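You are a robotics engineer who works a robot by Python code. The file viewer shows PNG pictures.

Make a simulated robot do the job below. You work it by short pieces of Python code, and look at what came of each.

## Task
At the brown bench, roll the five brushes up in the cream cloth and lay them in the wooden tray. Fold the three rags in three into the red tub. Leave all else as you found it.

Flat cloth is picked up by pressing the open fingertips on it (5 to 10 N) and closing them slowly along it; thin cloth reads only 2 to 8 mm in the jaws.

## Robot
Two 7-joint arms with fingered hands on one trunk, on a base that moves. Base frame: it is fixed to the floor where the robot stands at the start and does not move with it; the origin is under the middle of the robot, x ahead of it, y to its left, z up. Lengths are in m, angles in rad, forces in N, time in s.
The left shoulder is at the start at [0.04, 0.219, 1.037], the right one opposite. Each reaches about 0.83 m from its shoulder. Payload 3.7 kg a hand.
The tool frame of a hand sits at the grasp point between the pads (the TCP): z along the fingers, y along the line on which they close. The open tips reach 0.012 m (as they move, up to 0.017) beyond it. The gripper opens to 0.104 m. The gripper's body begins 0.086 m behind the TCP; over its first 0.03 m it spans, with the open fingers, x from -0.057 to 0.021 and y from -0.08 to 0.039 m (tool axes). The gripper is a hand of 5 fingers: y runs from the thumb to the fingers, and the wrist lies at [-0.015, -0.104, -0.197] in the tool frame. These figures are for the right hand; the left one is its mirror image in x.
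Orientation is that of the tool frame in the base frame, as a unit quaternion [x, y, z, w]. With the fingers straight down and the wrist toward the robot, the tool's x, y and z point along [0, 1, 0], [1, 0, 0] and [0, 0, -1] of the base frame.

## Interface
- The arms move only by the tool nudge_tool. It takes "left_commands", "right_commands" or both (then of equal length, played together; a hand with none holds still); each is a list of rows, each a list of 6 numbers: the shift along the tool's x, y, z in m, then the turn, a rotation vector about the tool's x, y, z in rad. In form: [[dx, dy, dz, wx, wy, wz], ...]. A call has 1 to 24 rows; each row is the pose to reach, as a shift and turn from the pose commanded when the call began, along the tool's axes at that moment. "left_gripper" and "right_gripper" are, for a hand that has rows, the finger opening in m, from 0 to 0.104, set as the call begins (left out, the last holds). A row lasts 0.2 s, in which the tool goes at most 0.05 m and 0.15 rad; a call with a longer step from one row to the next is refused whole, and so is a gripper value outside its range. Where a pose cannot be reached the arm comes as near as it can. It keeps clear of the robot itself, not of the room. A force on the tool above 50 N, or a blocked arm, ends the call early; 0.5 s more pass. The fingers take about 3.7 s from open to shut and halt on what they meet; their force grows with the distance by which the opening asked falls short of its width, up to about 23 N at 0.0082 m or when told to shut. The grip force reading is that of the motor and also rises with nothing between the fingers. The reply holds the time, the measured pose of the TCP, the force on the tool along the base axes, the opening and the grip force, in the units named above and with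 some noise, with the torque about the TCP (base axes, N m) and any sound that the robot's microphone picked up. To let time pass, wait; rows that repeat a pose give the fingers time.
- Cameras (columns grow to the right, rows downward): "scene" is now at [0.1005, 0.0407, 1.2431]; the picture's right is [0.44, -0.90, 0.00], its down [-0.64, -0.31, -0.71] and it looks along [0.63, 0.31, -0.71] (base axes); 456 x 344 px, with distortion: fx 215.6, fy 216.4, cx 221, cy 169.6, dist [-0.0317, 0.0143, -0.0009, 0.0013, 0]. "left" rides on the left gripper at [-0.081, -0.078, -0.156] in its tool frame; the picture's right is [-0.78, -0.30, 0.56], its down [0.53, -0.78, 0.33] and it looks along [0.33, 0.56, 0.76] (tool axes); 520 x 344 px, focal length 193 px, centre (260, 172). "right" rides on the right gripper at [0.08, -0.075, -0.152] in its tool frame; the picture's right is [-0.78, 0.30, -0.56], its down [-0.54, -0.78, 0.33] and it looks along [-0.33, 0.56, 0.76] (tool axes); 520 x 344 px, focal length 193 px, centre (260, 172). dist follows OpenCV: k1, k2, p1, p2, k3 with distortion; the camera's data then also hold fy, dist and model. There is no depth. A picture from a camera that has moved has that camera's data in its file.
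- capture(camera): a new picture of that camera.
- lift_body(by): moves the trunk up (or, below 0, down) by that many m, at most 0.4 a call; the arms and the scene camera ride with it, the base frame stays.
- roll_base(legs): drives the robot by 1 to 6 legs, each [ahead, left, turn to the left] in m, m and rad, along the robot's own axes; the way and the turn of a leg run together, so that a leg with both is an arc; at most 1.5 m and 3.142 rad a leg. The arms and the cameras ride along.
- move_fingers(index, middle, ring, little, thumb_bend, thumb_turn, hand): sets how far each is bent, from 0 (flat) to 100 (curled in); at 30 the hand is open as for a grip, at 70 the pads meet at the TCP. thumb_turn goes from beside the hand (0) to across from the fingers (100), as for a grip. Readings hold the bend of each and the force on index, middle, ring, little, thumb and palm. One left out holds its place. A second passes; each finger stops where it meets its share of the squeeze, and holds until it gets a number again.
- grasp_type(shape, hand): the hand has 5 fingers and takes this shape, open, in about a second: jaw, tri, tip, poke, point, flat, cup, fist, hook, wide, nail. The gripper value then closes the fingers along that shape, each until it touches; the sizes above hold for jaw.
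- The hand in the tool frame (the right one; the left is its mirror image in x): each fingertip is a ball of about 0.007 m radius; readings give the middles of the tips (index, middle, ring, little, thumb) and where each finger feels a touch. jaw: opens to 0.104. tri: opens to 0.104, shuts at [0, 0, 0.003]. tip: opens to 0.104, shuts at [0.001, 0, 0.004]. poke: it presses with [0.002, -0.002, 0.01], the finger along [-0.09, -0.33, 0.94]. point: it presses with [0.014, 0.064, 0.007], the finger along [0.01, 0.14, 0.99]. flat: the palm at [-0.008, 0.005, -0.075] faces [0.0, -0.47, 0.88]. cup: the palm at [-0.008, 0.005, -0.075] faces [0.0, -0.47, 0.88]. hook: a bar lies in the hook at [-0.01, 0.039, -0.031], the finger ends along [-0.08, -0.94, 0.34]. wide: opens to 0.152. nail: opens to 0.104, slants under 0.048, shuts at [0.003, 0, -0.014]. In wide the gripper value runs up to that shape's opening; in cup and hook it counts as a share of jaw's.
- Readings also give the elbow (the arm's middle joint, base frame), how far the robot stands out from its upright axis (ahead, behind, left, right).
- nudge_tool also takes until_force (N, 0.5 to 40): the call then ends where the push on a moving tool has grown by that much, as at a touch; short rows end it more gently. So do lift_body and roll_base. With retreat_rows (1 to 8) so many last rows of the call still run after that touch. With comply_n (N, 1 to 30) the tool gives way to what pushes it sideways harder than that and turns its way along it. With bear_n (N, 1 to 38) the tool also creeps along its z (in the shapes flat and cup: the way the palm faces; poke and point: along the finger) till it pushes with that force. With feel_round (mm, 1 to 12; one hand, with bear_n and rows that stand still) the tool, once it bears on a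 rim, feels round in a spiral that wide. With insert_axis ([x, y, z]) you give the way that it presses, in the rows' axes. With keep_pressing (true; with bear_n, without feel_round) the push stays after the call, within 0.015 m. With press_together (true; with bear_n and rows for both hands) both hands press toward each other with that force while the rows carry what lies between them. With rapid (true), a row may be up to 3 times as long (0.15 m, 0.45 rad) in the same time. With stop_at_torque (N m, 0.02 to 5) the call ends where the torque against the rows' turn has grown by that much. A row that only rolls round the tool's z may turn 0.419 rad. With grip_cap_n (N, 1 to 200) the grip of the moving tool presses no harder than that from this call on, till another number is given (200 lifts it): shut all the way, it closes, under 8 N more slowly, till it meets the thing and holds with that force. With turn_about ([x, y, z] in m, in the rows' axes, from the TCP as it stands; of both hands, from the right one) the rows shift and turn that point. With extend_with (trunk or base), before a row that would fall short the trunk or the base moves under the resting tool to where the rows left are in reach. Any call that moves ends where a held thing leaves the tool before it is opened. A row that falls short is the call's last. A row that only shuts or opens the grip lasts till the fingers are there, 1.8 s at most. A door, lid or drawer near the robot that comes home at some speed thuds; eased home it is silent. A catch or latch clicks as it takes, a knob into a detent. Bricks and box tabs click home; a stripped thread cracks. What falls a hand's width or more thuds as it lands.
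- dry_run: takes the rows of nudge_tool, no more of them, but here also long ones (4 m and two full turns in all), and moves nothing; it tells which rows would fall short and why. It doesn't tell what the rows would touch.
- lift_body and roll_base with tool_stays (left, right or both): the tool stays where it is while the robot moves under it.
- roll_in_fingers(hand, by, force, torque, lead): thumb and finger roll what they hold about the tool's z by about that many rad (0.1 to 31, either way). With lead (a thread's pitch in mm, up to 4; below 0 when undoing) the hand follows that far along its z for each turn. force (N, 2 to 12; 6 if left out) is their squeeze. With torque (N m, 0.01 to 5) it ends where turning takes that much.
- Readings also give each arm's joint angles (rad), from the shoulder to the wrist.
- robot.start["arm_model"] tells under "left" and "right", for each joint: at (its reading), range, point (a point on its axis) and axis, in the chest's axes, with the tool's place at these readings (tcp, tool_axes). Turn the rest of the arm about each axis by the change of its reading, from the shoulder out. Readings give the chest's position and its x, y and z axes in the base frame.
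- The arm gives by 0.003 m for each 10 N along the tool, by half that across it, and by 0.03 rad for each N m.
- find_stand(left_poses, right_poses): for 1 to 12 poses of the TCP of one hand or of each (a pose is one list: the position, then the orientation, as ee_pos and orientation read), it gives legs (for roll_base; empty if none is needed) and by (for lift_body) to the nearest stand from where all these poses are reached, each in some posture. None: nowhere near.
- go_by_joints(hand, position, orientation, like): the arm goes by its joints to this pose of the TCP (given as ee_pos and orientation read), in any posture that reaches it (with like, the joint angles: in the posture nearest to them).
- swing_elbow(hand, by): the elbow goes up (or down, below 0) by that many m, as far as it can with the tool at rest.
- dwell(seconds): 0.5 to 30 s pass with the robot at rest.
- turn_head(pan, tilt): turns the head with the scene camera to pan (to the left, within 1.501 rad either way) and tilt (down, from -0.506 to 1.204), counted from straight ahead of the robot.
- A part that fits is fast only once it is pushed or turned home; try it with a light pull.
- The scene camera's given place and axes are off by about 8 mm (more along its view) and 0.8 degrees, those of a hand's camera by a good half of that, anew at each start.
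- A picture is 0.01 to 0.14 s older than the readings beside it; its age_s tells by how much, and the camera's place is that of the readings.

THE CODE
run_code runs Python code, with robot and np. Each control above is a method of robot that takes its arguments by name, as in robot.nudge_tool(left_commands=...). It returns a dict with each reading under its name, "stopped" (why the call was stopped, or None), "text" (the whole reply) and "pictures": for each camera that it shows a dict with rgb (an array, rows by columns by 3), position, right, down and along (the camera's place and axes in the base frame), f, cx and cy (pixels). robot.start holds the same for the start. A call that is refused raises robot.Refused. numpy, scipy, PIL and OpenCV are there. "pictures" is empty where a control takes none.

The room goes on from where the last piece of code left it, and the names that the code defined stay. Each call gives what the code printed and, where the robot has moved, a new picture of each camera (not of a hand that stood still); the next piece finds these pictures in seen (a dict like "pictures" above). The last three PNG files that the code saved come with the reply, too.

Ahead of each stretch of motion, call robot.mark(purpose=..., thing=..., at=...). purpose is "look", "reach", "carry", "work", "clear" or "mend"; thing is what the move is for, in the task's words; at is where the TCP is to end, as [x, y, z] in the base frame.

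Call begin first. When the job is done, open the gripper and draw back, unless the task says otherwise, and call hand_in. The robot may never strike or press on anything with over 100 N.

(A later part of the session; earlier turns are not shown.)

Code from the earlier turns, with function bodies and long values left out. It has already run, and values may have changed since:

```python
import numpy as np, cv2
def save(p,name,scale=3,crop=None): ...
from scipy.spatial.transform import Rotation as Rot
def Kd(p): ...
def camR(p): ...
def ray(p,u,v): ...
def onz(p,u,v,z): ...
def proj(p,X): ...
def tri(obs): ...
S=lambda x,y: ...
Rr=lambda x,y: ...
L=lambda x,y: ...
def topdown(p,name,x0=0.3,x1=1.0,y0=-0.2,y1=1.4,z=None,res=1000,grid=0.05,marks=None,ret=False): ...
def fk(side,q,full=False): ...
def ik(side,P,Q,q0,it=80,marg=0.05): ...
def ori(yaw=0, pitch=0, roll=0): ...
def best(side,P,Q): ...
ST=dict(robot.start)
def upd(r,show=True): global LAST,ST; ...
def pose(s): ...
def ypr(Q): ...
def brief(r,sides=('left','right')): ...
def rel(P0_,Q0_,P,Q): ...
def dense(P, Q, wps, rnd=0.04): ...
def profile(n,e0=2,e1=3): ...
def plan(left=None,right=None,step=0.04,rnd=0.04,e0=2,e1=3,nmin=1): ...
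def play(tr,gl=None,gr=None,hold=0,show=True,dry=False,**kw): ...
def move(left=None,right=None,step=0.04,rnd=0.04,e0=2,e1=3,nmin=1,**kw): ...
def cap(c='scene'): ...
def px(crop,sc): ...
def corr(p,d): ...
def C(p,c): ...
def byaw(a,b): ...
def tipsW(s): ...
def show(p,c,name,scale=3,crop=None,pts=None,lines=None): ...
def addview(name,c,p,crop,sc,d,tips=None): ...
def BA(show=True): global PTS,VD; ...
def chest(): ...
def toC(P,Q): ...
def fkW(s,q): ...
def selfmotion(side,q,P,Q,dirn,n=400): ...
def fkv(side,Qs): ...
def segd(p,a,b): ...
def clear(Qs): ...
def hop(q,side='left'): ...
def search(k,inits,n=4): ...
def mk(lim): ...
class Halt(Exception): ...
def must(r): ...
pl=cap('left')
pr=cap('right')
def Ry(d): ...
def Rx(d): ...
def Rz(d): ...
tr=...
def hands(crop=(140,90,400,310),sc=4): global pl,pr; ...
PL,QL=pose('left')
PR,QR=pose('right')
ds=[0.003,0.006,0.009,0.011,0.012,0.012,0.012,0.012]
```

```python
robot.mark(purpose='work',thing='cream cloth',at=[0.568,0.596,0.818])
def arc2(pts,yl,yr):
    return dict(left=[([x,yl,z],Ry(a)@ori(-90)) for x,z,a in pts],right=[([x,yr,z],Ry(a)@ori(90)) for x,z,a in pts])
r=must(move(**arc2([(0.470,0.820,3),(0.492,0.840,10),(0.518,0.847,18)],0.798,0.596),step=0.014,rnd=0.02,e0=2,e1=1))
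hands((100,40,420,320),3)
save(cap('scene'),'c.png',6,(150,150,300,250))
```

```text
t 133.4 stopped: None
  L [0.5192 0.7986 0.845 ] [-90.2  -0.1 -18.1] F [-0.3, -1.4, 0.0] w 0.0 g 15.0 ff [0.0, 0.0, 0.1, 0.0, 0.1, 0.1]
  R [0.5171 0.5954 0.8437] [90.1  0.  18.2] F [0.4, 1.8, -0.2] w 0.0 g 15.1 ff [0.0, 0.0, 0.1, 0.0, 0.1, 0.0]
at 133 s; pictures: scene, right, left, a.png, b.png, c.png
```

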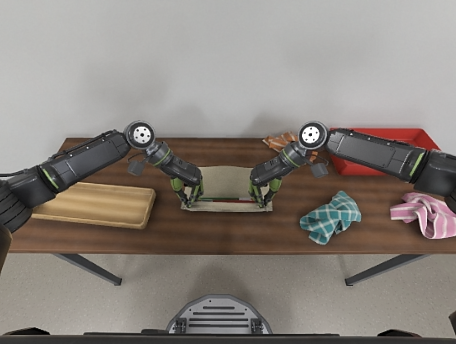

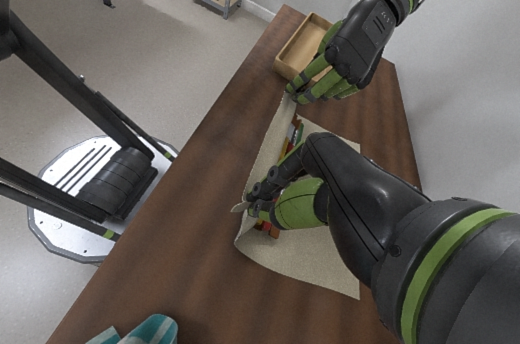

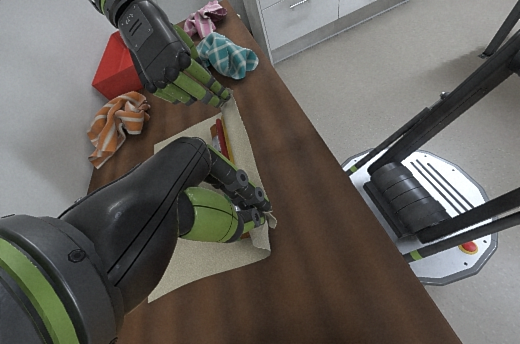

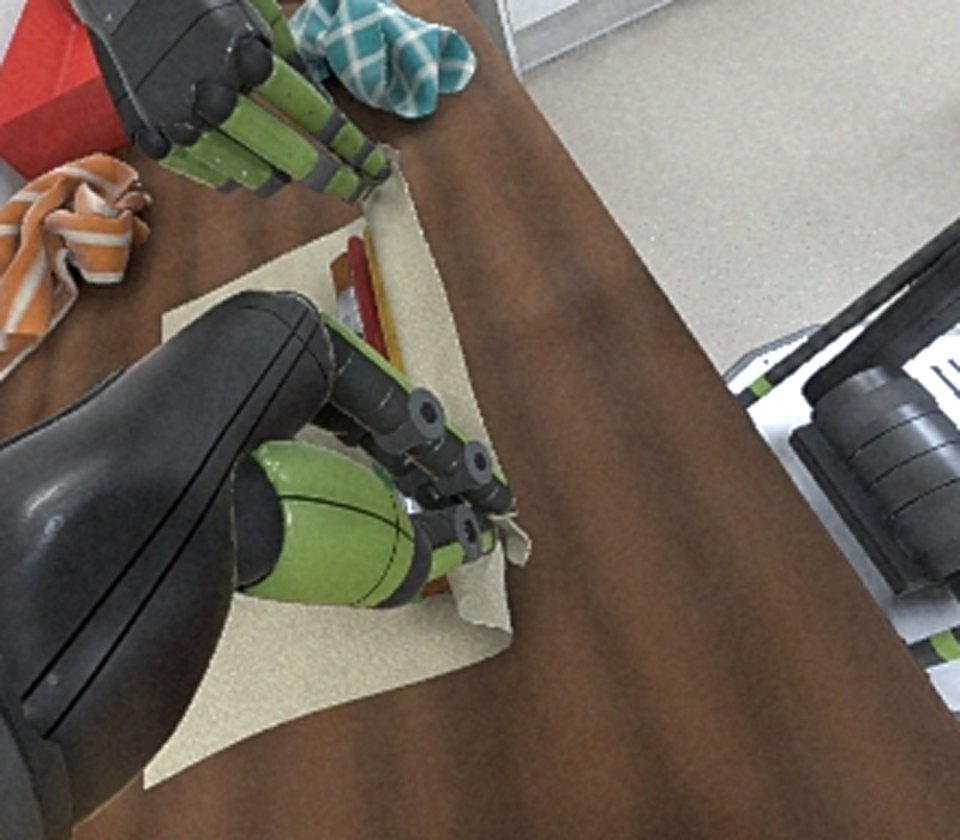

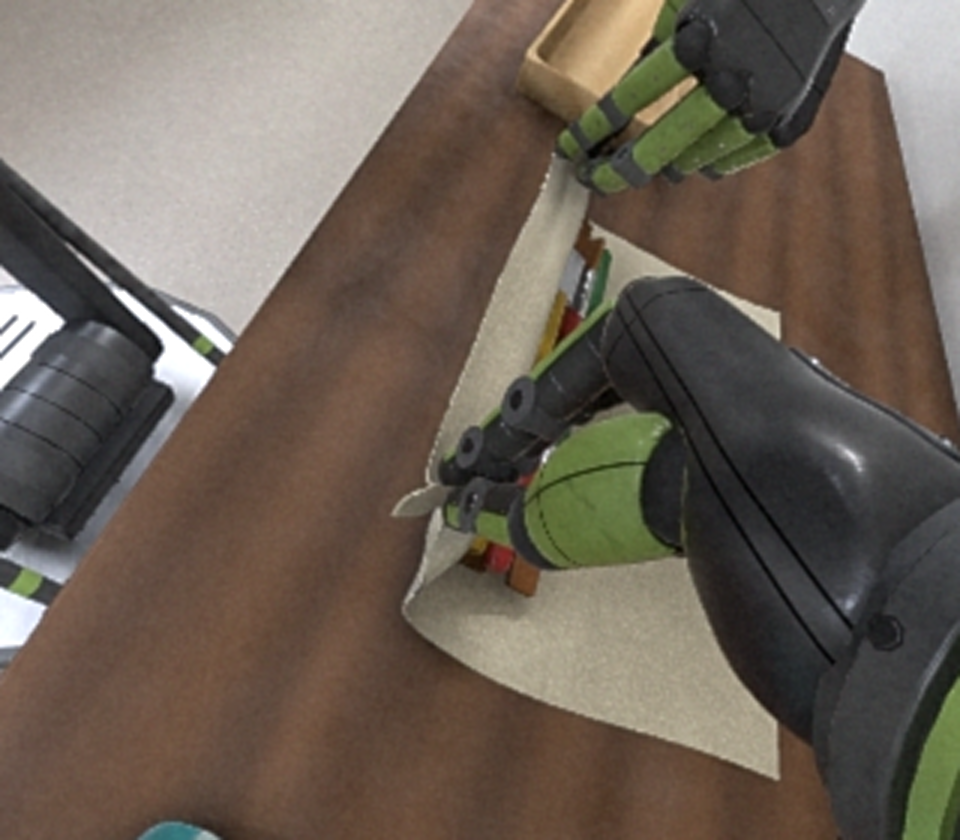

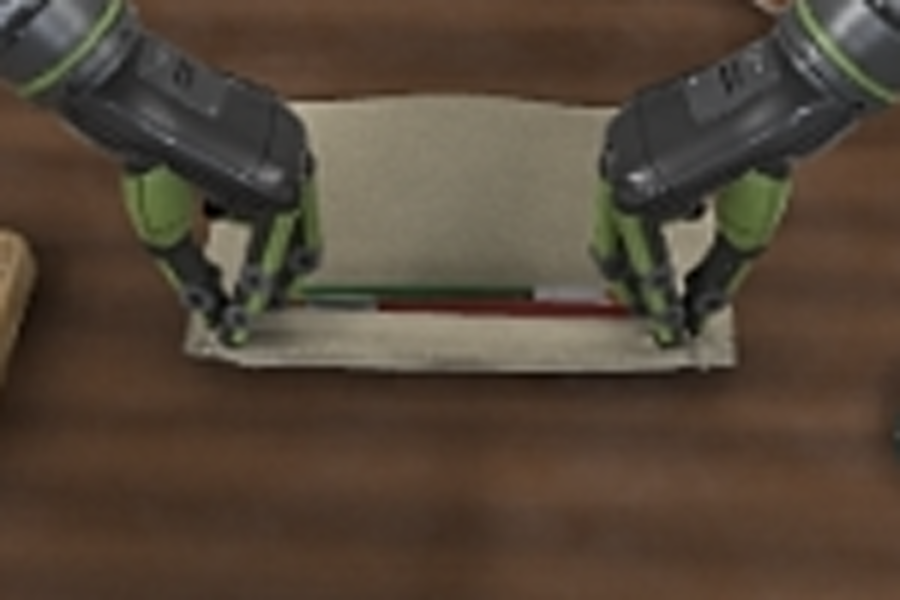

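```python
tr=plan(**arc2([(0.540,0.843,38),(0.556,0.832,58),(0.562,0.823,68)],0.797,0.597),step=0.035,rnd=0.02,e0=1,e1=2)
r=play(tr,dry=True)
if 'every row' in r['text']:
    r=must(play(tr))
    hands((100,40,420,320),3)
    save(cap('scene'),'c.png',6,(150,150,300,250))
```

```text
9 rows; dry: left hand would fall short: row 7, 8, 9 (row 7: the arm is stretched; short by 0.005 m and 0.07 rad; the last pose is in reach with the trunk moved by -0.15 m; with extend_with the robot looks for a place from which the rows are in reach)
right hand would fall short: row 7, 8, 9 (row 7: the arm is stretched; short by 0.005 m and 0.07 rad; no clear posture reaches the last pose from here; it does with the base 0.1 m ahead and 0.0 to the left and the trunk moved by -0.15; with extend_with the robot looks for a place from which the rows are in reach)
left fingertips at the last pose, as now bent
at 133 s; pictures: scene
```

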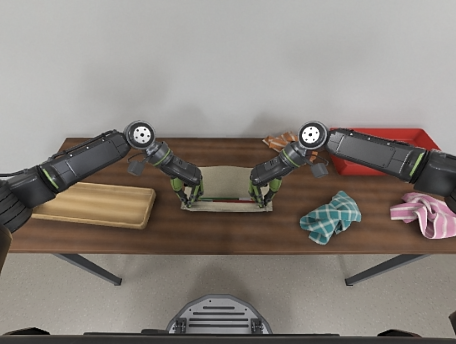

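```python
for th in (58,55,52,48):
    tr=plan(**arc2([(0.540,0.843,34),(0.556,0.832,th-7),(0.563,0.823,th)],0.797,0.597),step=0.03,rnd=0.02,e0=1,e1=2)
    r=robot.dry_run(**{s+'_commands':[rel(*pose(s),*p) for p in v] for s,v in tr.items()})
    if 'every row' in r['text']:break
print(th)
r=must(play(tr))
hands((100,40,420,320),3)
save(cap('scene'),'c.png',6,(150,150,300,250))
```

```text
52
t 135.7 stopped: None
  L [0.562  0.7966 0.8236] [-89.3  -0.5 -50.9] F [-1.0, 0.6, 0.4] w 0.0 g 15.3 ff [0.1, 0.1, 0.1, 0.1, 0.1, 0.0]
  R [0.5629 0.5965 0.8241] [89.3 -0.6 51.1] F [-0.2, 1.5, -0.1] w 0.0 g 14.6 ff [0.1, 0.0, 0.0, 0.0, 0.1, 0.0]
at 136 s; pictures: scene, right, left, a.png, b.png, c.png
```

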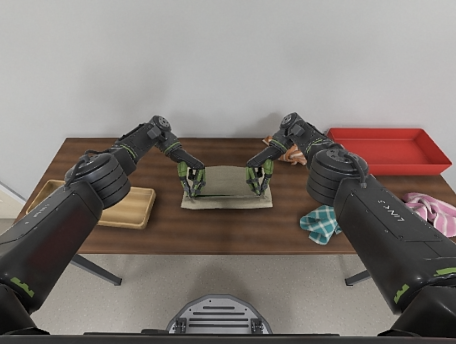

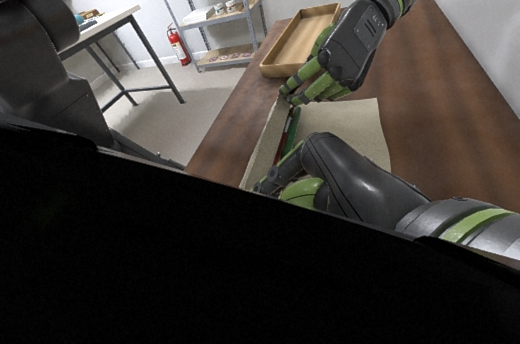

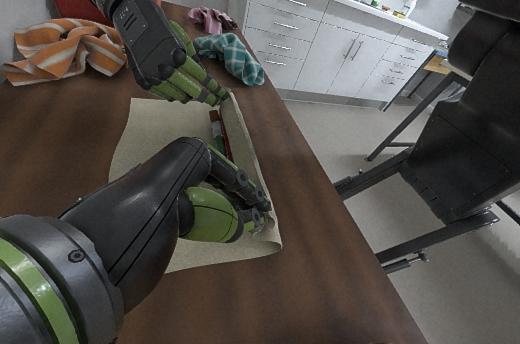

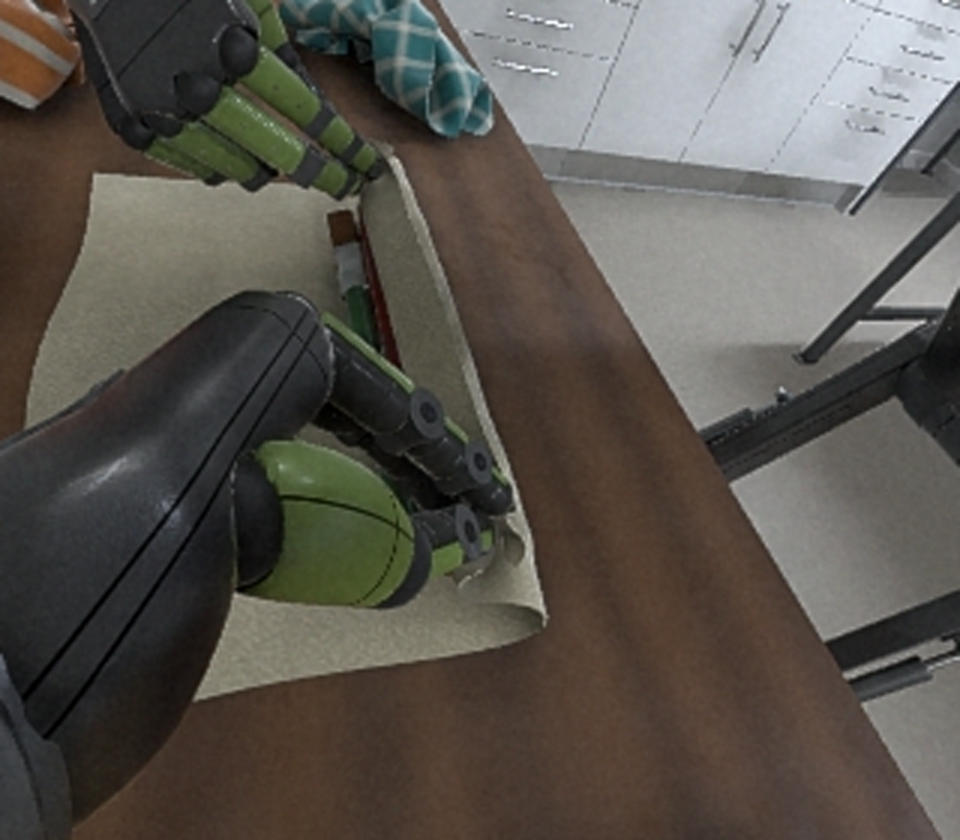

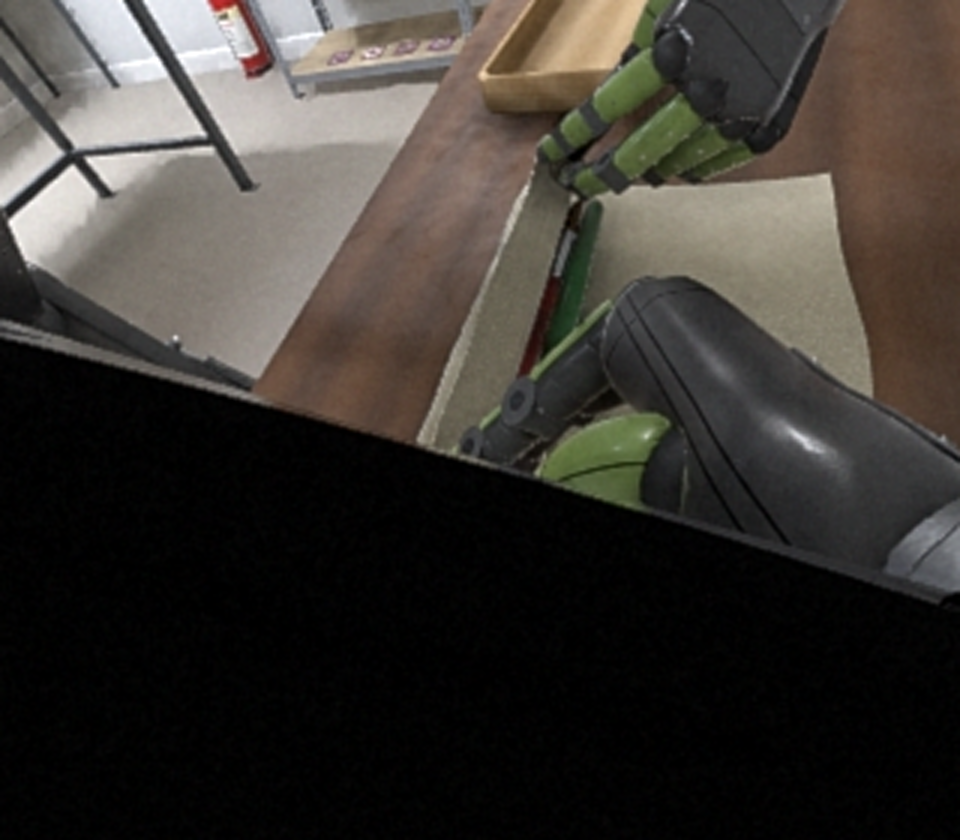

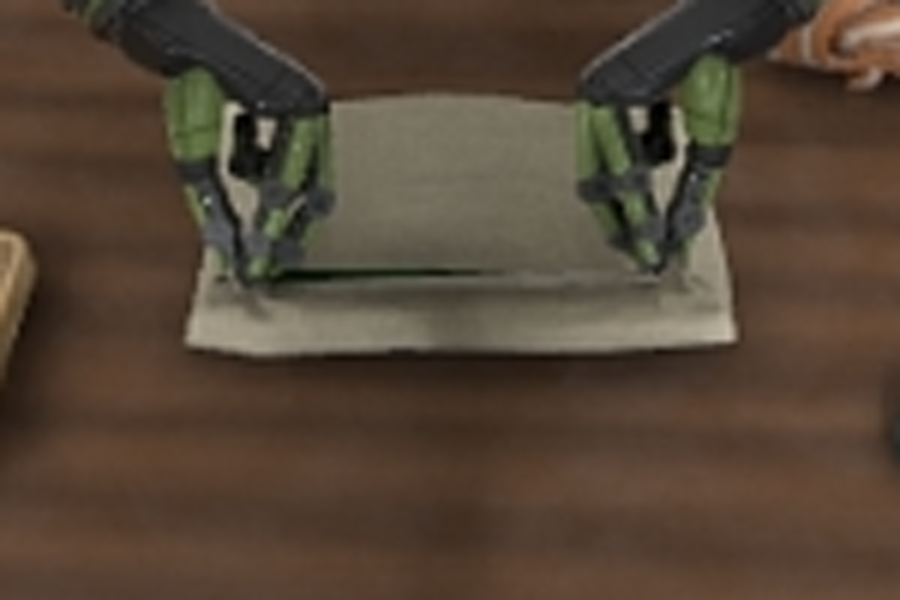

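```python
ps=cap('scene')
def avg(c='scene',n=4):
    ps=[cap(c) for _ in range(n)];p=dict(ps[-1]);p['rgb']=np.mean([q['rgb'] for q in ps],0).round().astype(np.uint8);return p
ps=avg();pl=avg('left');pr=avg('right')
topdown(C(ps,'scene'),'a.png',0.48,0.74,0.52,0.88,z=0.80,res=3000,grid=0.02)
show(pl,'left','b.png',6,(160,70,320,280),pts=[[x,0.83,0.782] for x in np.arange(0.5,0.61,0.02)]+[[x,0.585,0.786] for x in np.arange(0.56,0.61,0.02)])
show(pr,'right','c.png',7,(220,70,340,200),pts=[[x,0.807,0.786] for x in np.arange(0.56,0.61,0.02)])
```

```text
at 136 s; pictures: a.png, b.png, c.png
```

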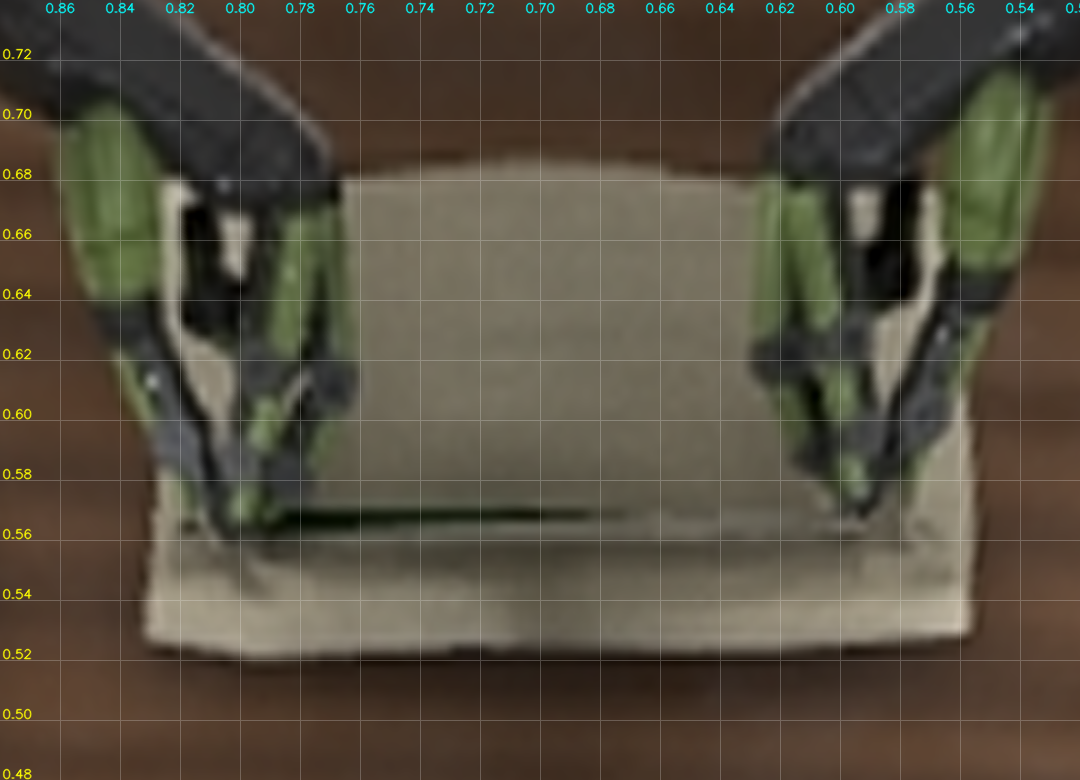

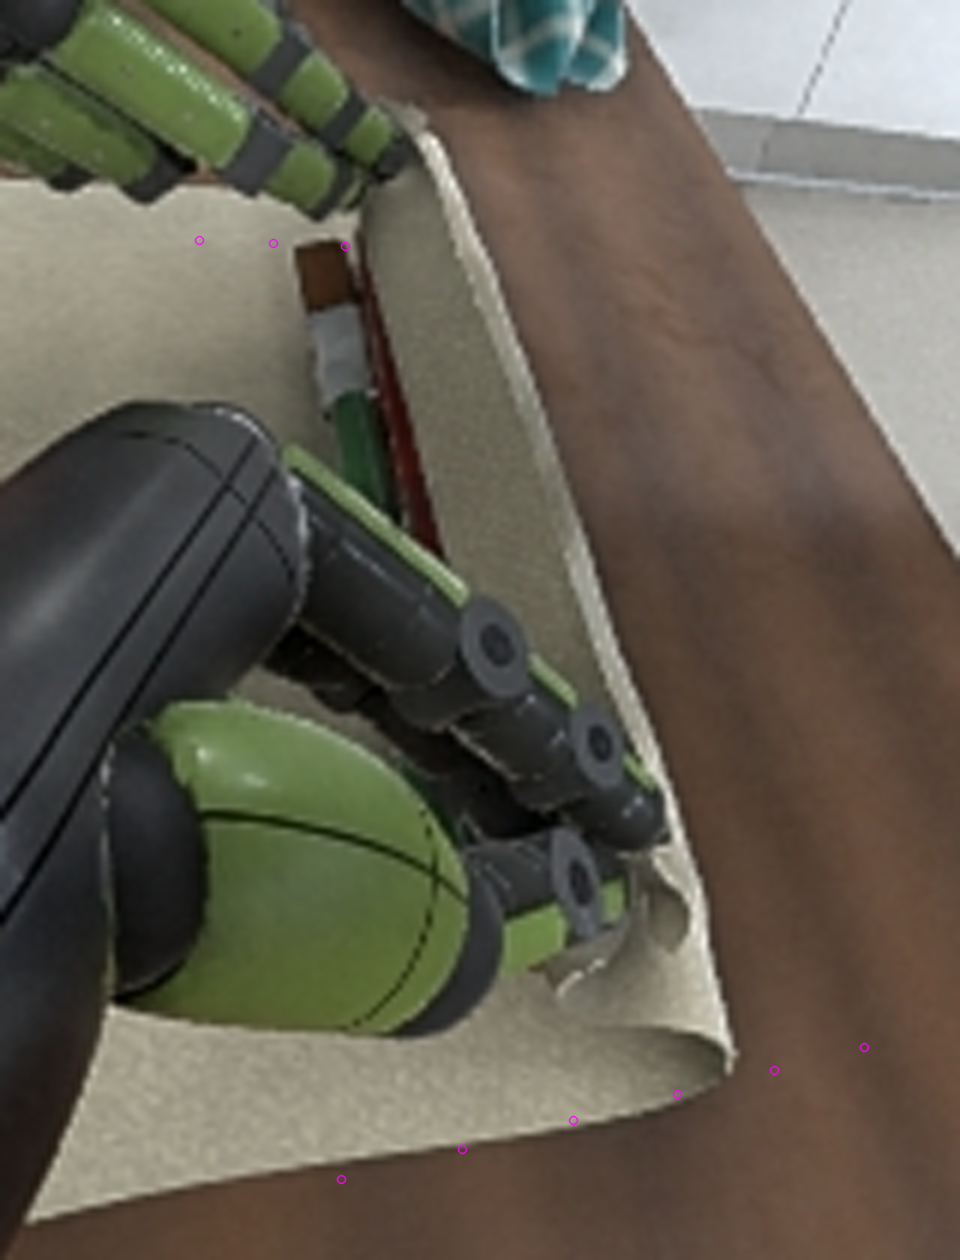

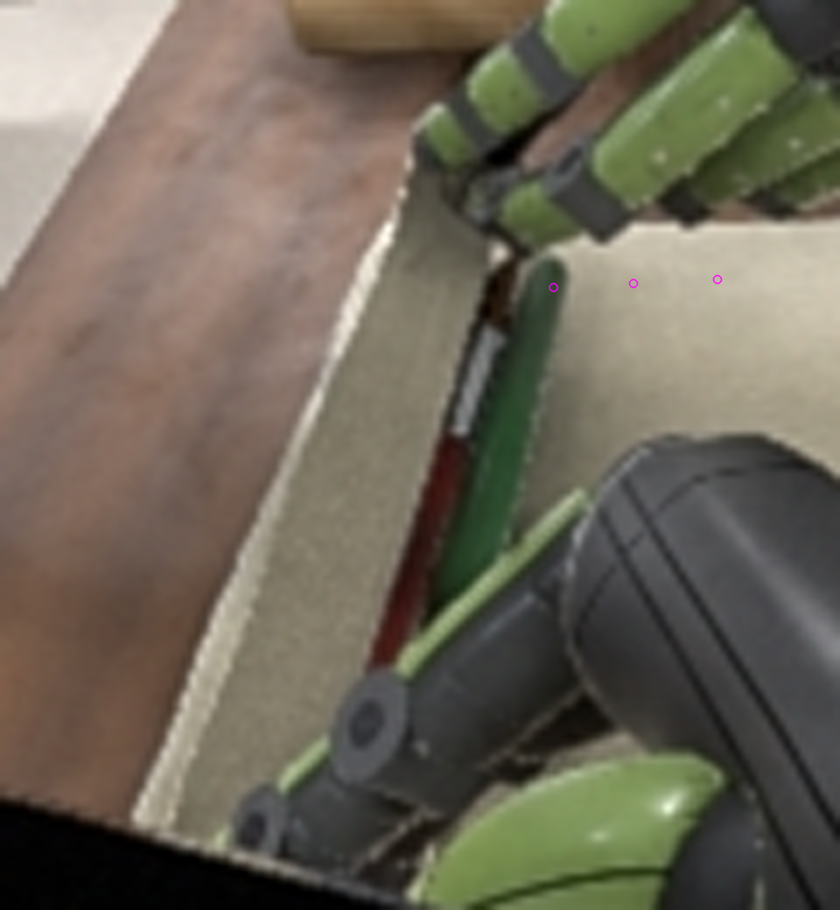

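```python
for th in (46,43,40,37):
    tr=plan(**arc2([(0.574,0.819,th+2),(0.582,0.810,th)],0.797,0.597),step=0.008,rnd=0.02,e0=1,e1=2)
    r=robot.dry_run(**{s+'_commands':[rel(*pose(s),*p) for p in v] for s,v in tr.items()})
    if 'every row' in r['text']:break
print(th)
r=must(play(tr))
ps=avg();pl=avg('left');pr=avg('right')
topdown(C(ps,'scene'),'a.png',0.48,0.74,0.52,0.88,z=0.80,res=3000,grid=0.02)
show(pl,'left','b.png',5,(140,70,340,280),pts=[[x,0.83,0.782] for x in np.arange(0.5,0.61,0.02)]+[[x,0.585,0.786] for x in np.arange(0.56,0.61,0.02)])
show(pr,'right','c.png',5,(180,70,380,280),pts=[[x,0.807,0.786] for x in np.arange(0.56,0.61,0.02)])
```

```text
43
t 137.8 stopped: None
  L [0.5829 0.7975 0.8104] [-90.4   0.4 -43.2] F [-0.9, 0.4, 0.6] w 0.0 g 14.5 ff [0.0, 0.0, 0.1, 0.0, 0.0, 0.1]
  R [0.5816 0.5975 0.8104] [90.2  0.4 43. ] F [0.0, 1.1, -0.2] w 0.0 g 14.9 ff [0.1, 0.0, 0.1, 0.1, 0.0, 0.0]
at 138 s; pictures: scene, right, left, a.png, b.png, c.png
```

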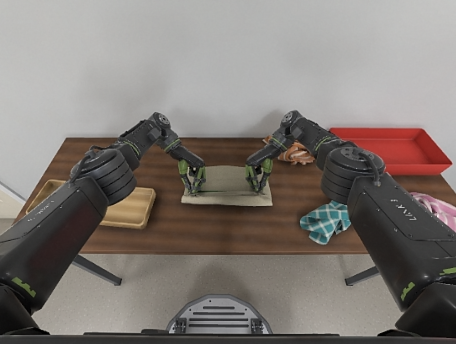

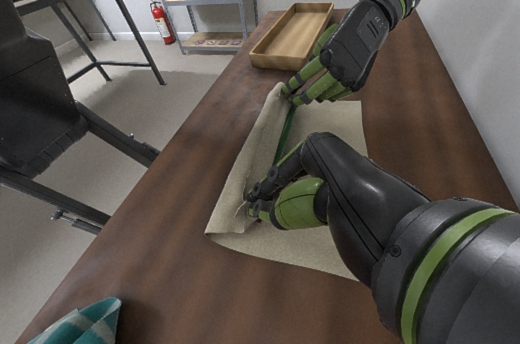

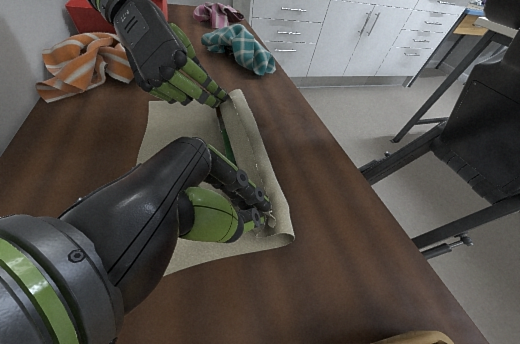

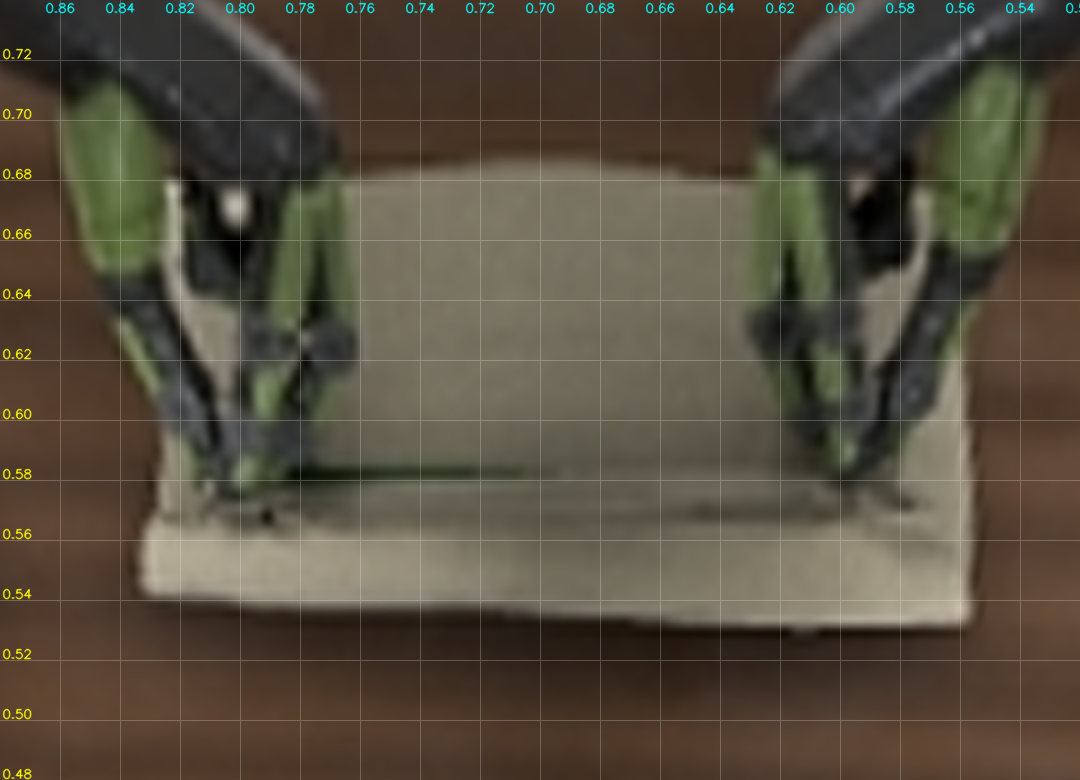

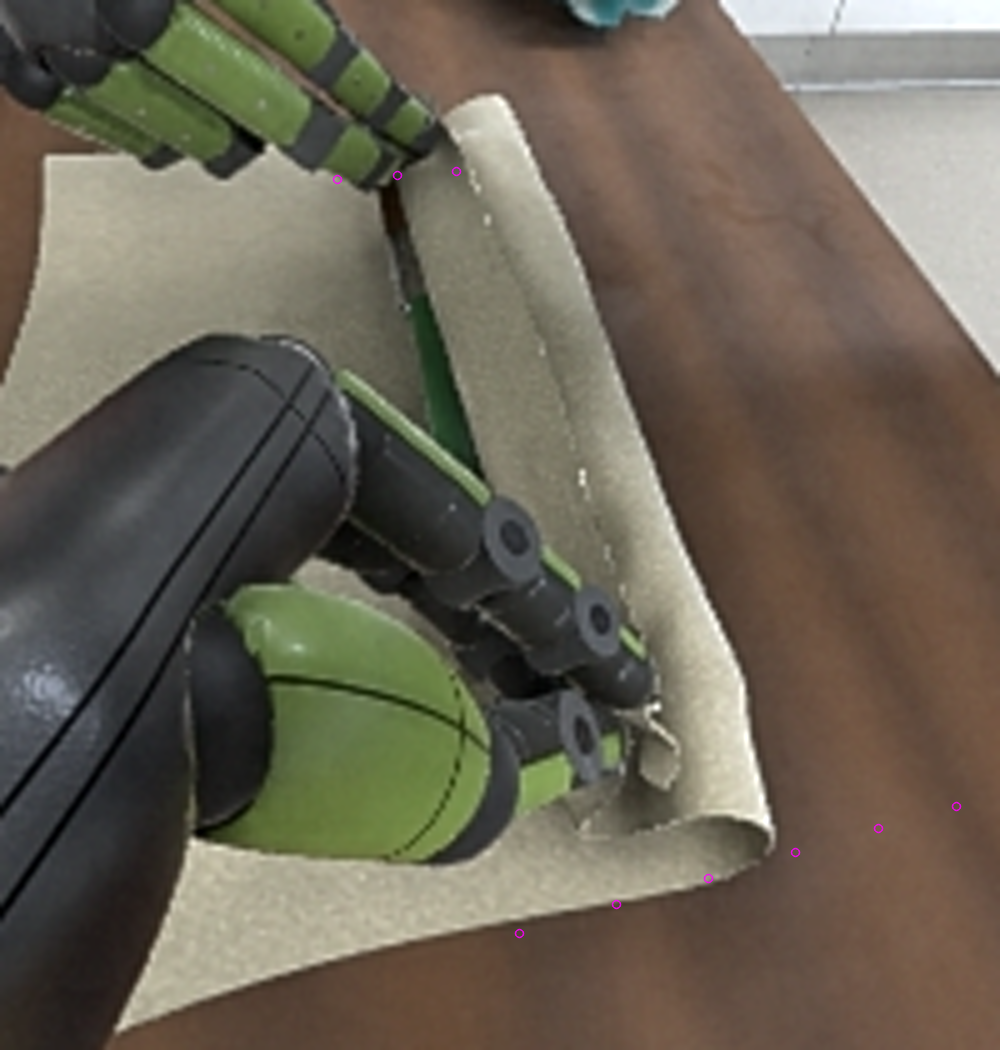

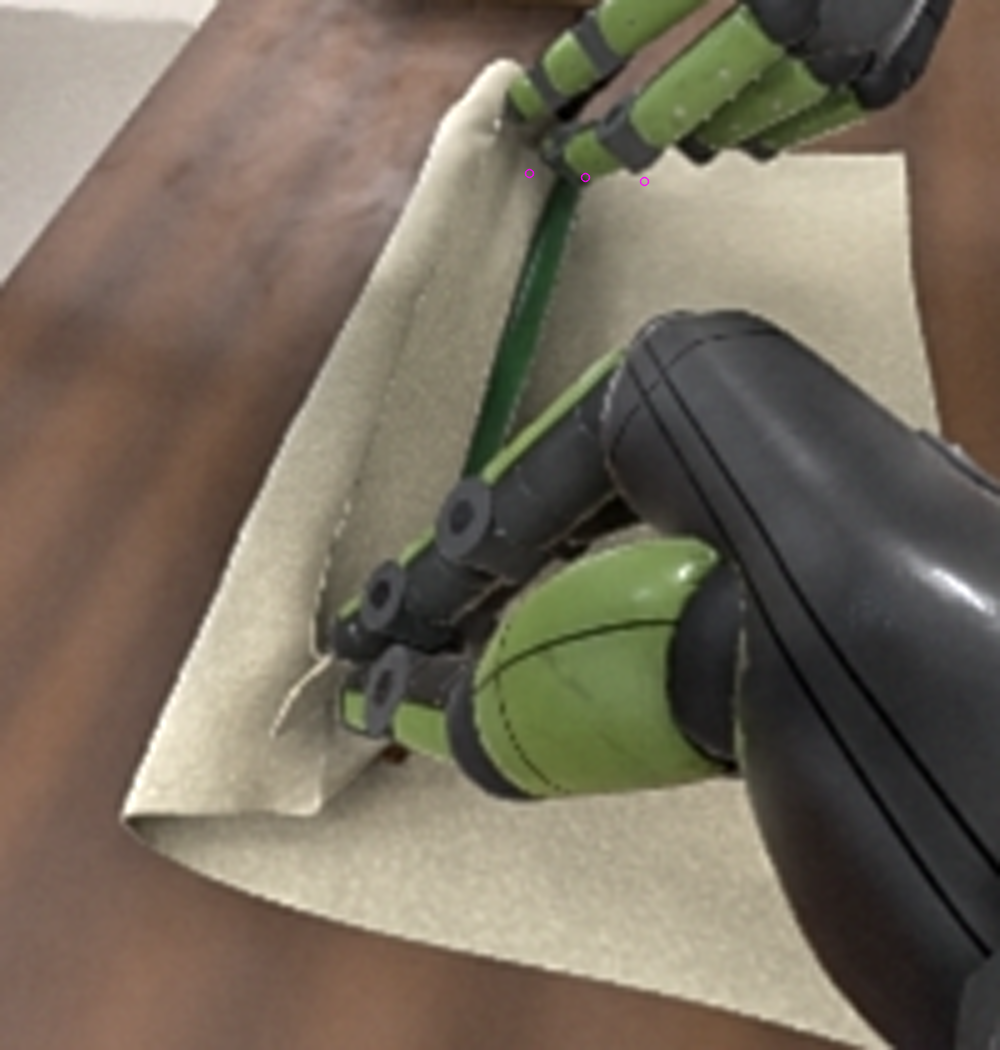

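```python
print(ST['left_bend'],ST['right_bend'])
r=upd(robot.move_fingers(middle=58,hand='left'),False);r=upd(robot.move_fingers(middle=58,hand='right'))
print(ST['left_bend'],ST['right_bend'],ST['left_fingertips'],ST['right_fingertips'])
def look3():
    global ps,pl,pr
    ps=avg();pl=avg('left');pr=avg('right')
    topdown(C(ps,'scene'),'a.png',0.46,0.74,0.52,0.88,z=0.80,res=2500,grid=0.02)
    show(pl,'left','b.png',4,(140,70,360,280));show(pr,'right','c.png',4,(160,70,380,280))
look3()
```

```text
[71.0, 71.0, 100.0, 100.0, 70.0, 100.0] [69.0, 71.0, 100.0, 100.0, 70.0, 100.0]
t 140.7 stopped: None
  L [0.5829 0.7975 0.8103] [-90.3   0.3 -43.2] F [-0.8, 1.2, 0.3] w 0.0028 g 0.0 ff [0.0, 0.1, 0.0, 0.0, 0.1, 0.0]
  R [0.5816 0.5974 0.8103] [90.2  0.4 43. ] F [0.0, 0.4, -0.2] w 0.0016 g 0.0 ff [0.0, 0.1, 0.1, 0.0, 0.1, 0.0]
[72.0, 57.0, 100.0, 100.0, 74.0, 100.0] [72.0, 56.0, 100.0, 100.0, 70.0, 100.0] [[-0.0071, -0.0036, 0.0023], [0.0111, 0.0239, 0.0045], [0.0247, -0.0041, -0.0653], [0.0371, -0.0057, -0.0698], [0.0036, 0.0098, -0.0029]] [[0.0073, -0.0043, 0.002], [-0.0108, 0.0236, 0.0048], [-0.0247, -0.0048, -0.0661], [-0.037, -0.0057, -0.0707], [-0.0055, 0.0072, -0.0019]]
at 141 s; pictures: scene, a.png, b.png, c.png
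```

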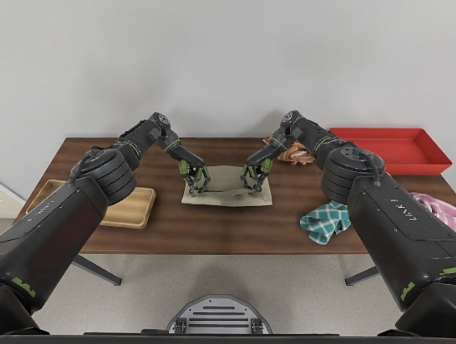

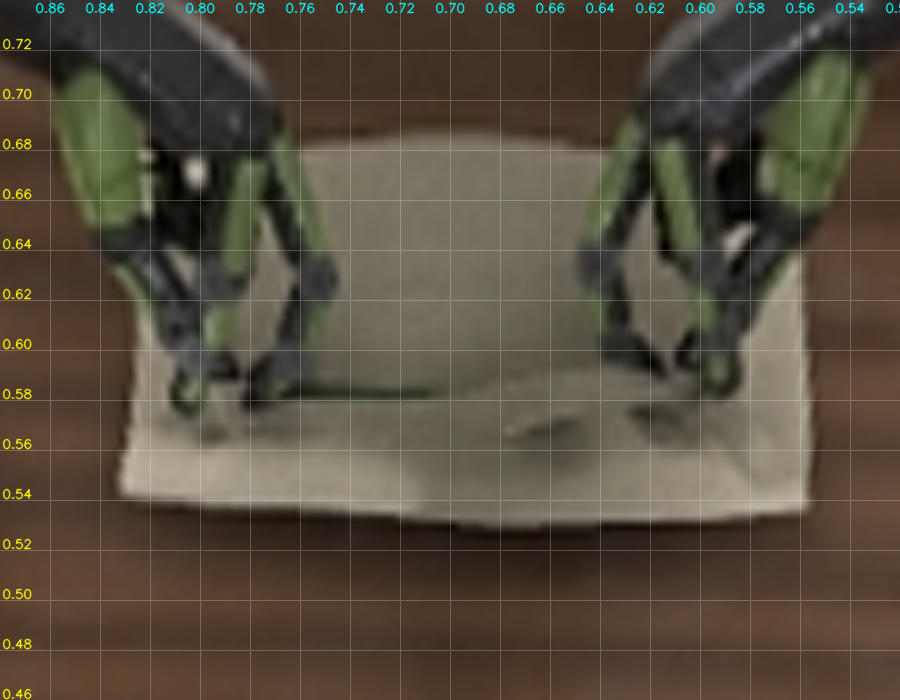

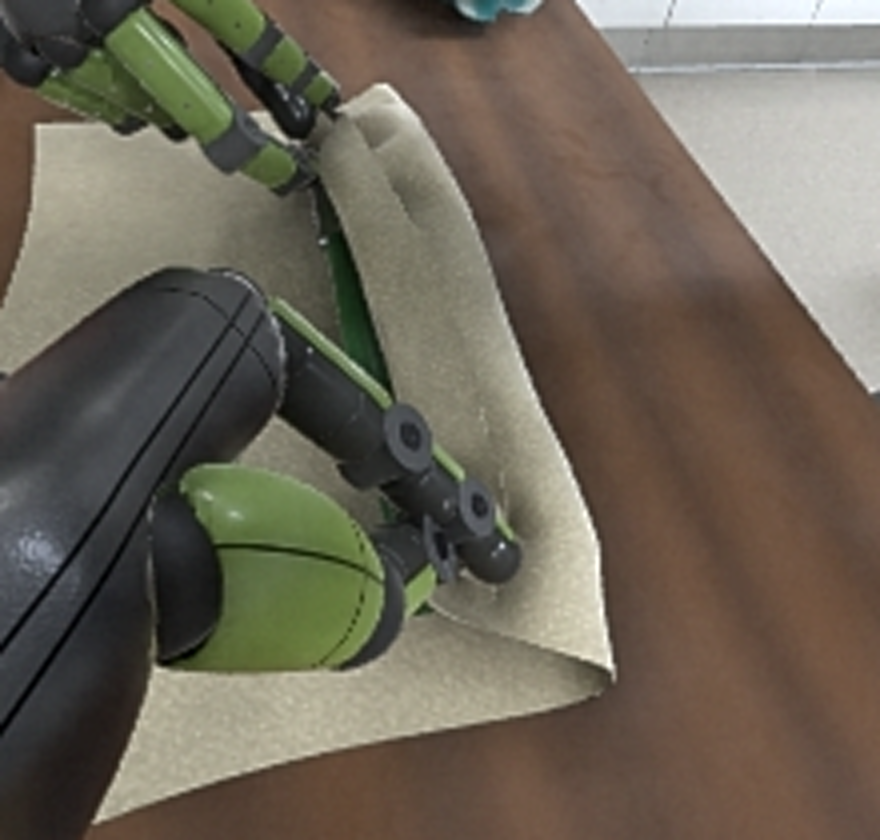

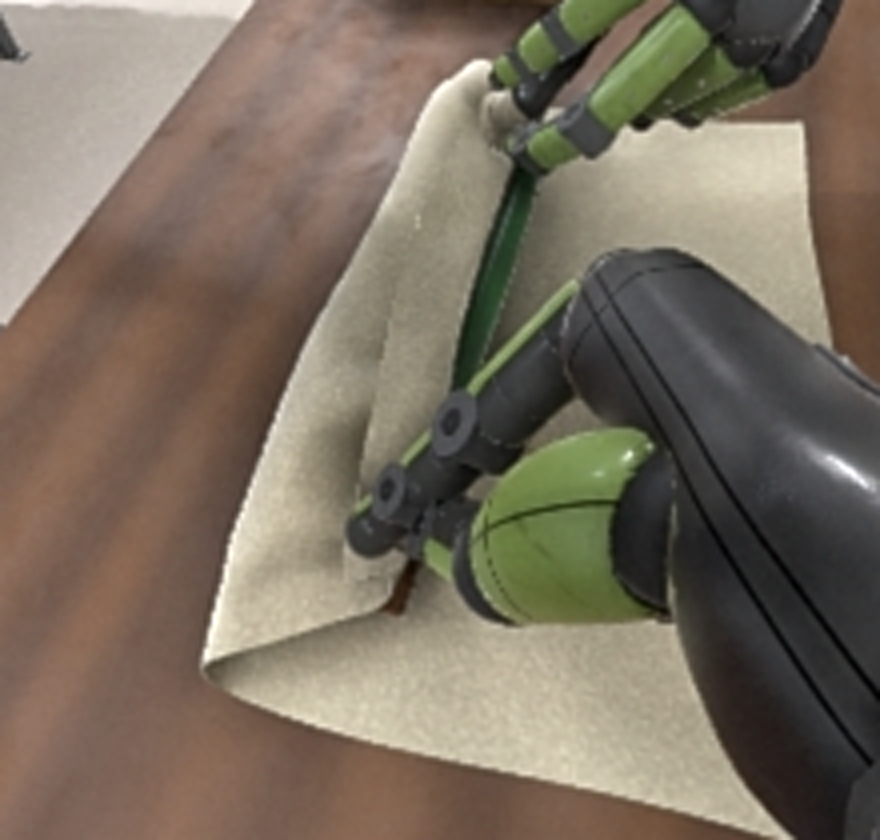

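```python
robot.mark(purpose='clear',thing='cream cloth',at=[0.64,0.57,0.86])
r=must(play({'left':[pose('left')],'right':[pose('right')]},gl=0.03,gr=0.03,hold=4,show=False))
r=must(move(left=[([0.60,0.802,0.825],Ry(30)@ori(-90)),([0.65,0.82,0.86],ori(-90))],right=[([0.60,0.592,0.825],Ry(30)@ori(90)),([0.65,0.57,0.86],ori(90))],step=0.035,rnd=0.02))
ps=avg();pl=avg('left');pr=avg('right')
topdown(C(ps,'scene'),'a.png',0.46,0.74,0.52,0.88,z=0.80,res=2500,grid=0.02)
show(pl,'left','b.png',4,(200,0,520,260));show(pr,'right','c.png',4,(0,0,320,260))
```

```text
t 146.4 stopped: None
  L [0.6469 0.819  0.8611] [-90.   -0.1  -0.1] F [0.3, 0.0, 0.2] w 0.028 g 0.1 ff [0.1, 0.0, 0.0, 0.0, 0.1, 0.0]
  R [0.6477 0.5702 0.8604] [90.3 -0.5  0.1] F [0.5, 0.0, 0.4] w 0.0302 g 0.0 ff [0.0, 0.0, 0.0, 0.0, 0.1, 0.0]
at 146 s; pictures: scene, right, left, a.png, b.png, c.png
```

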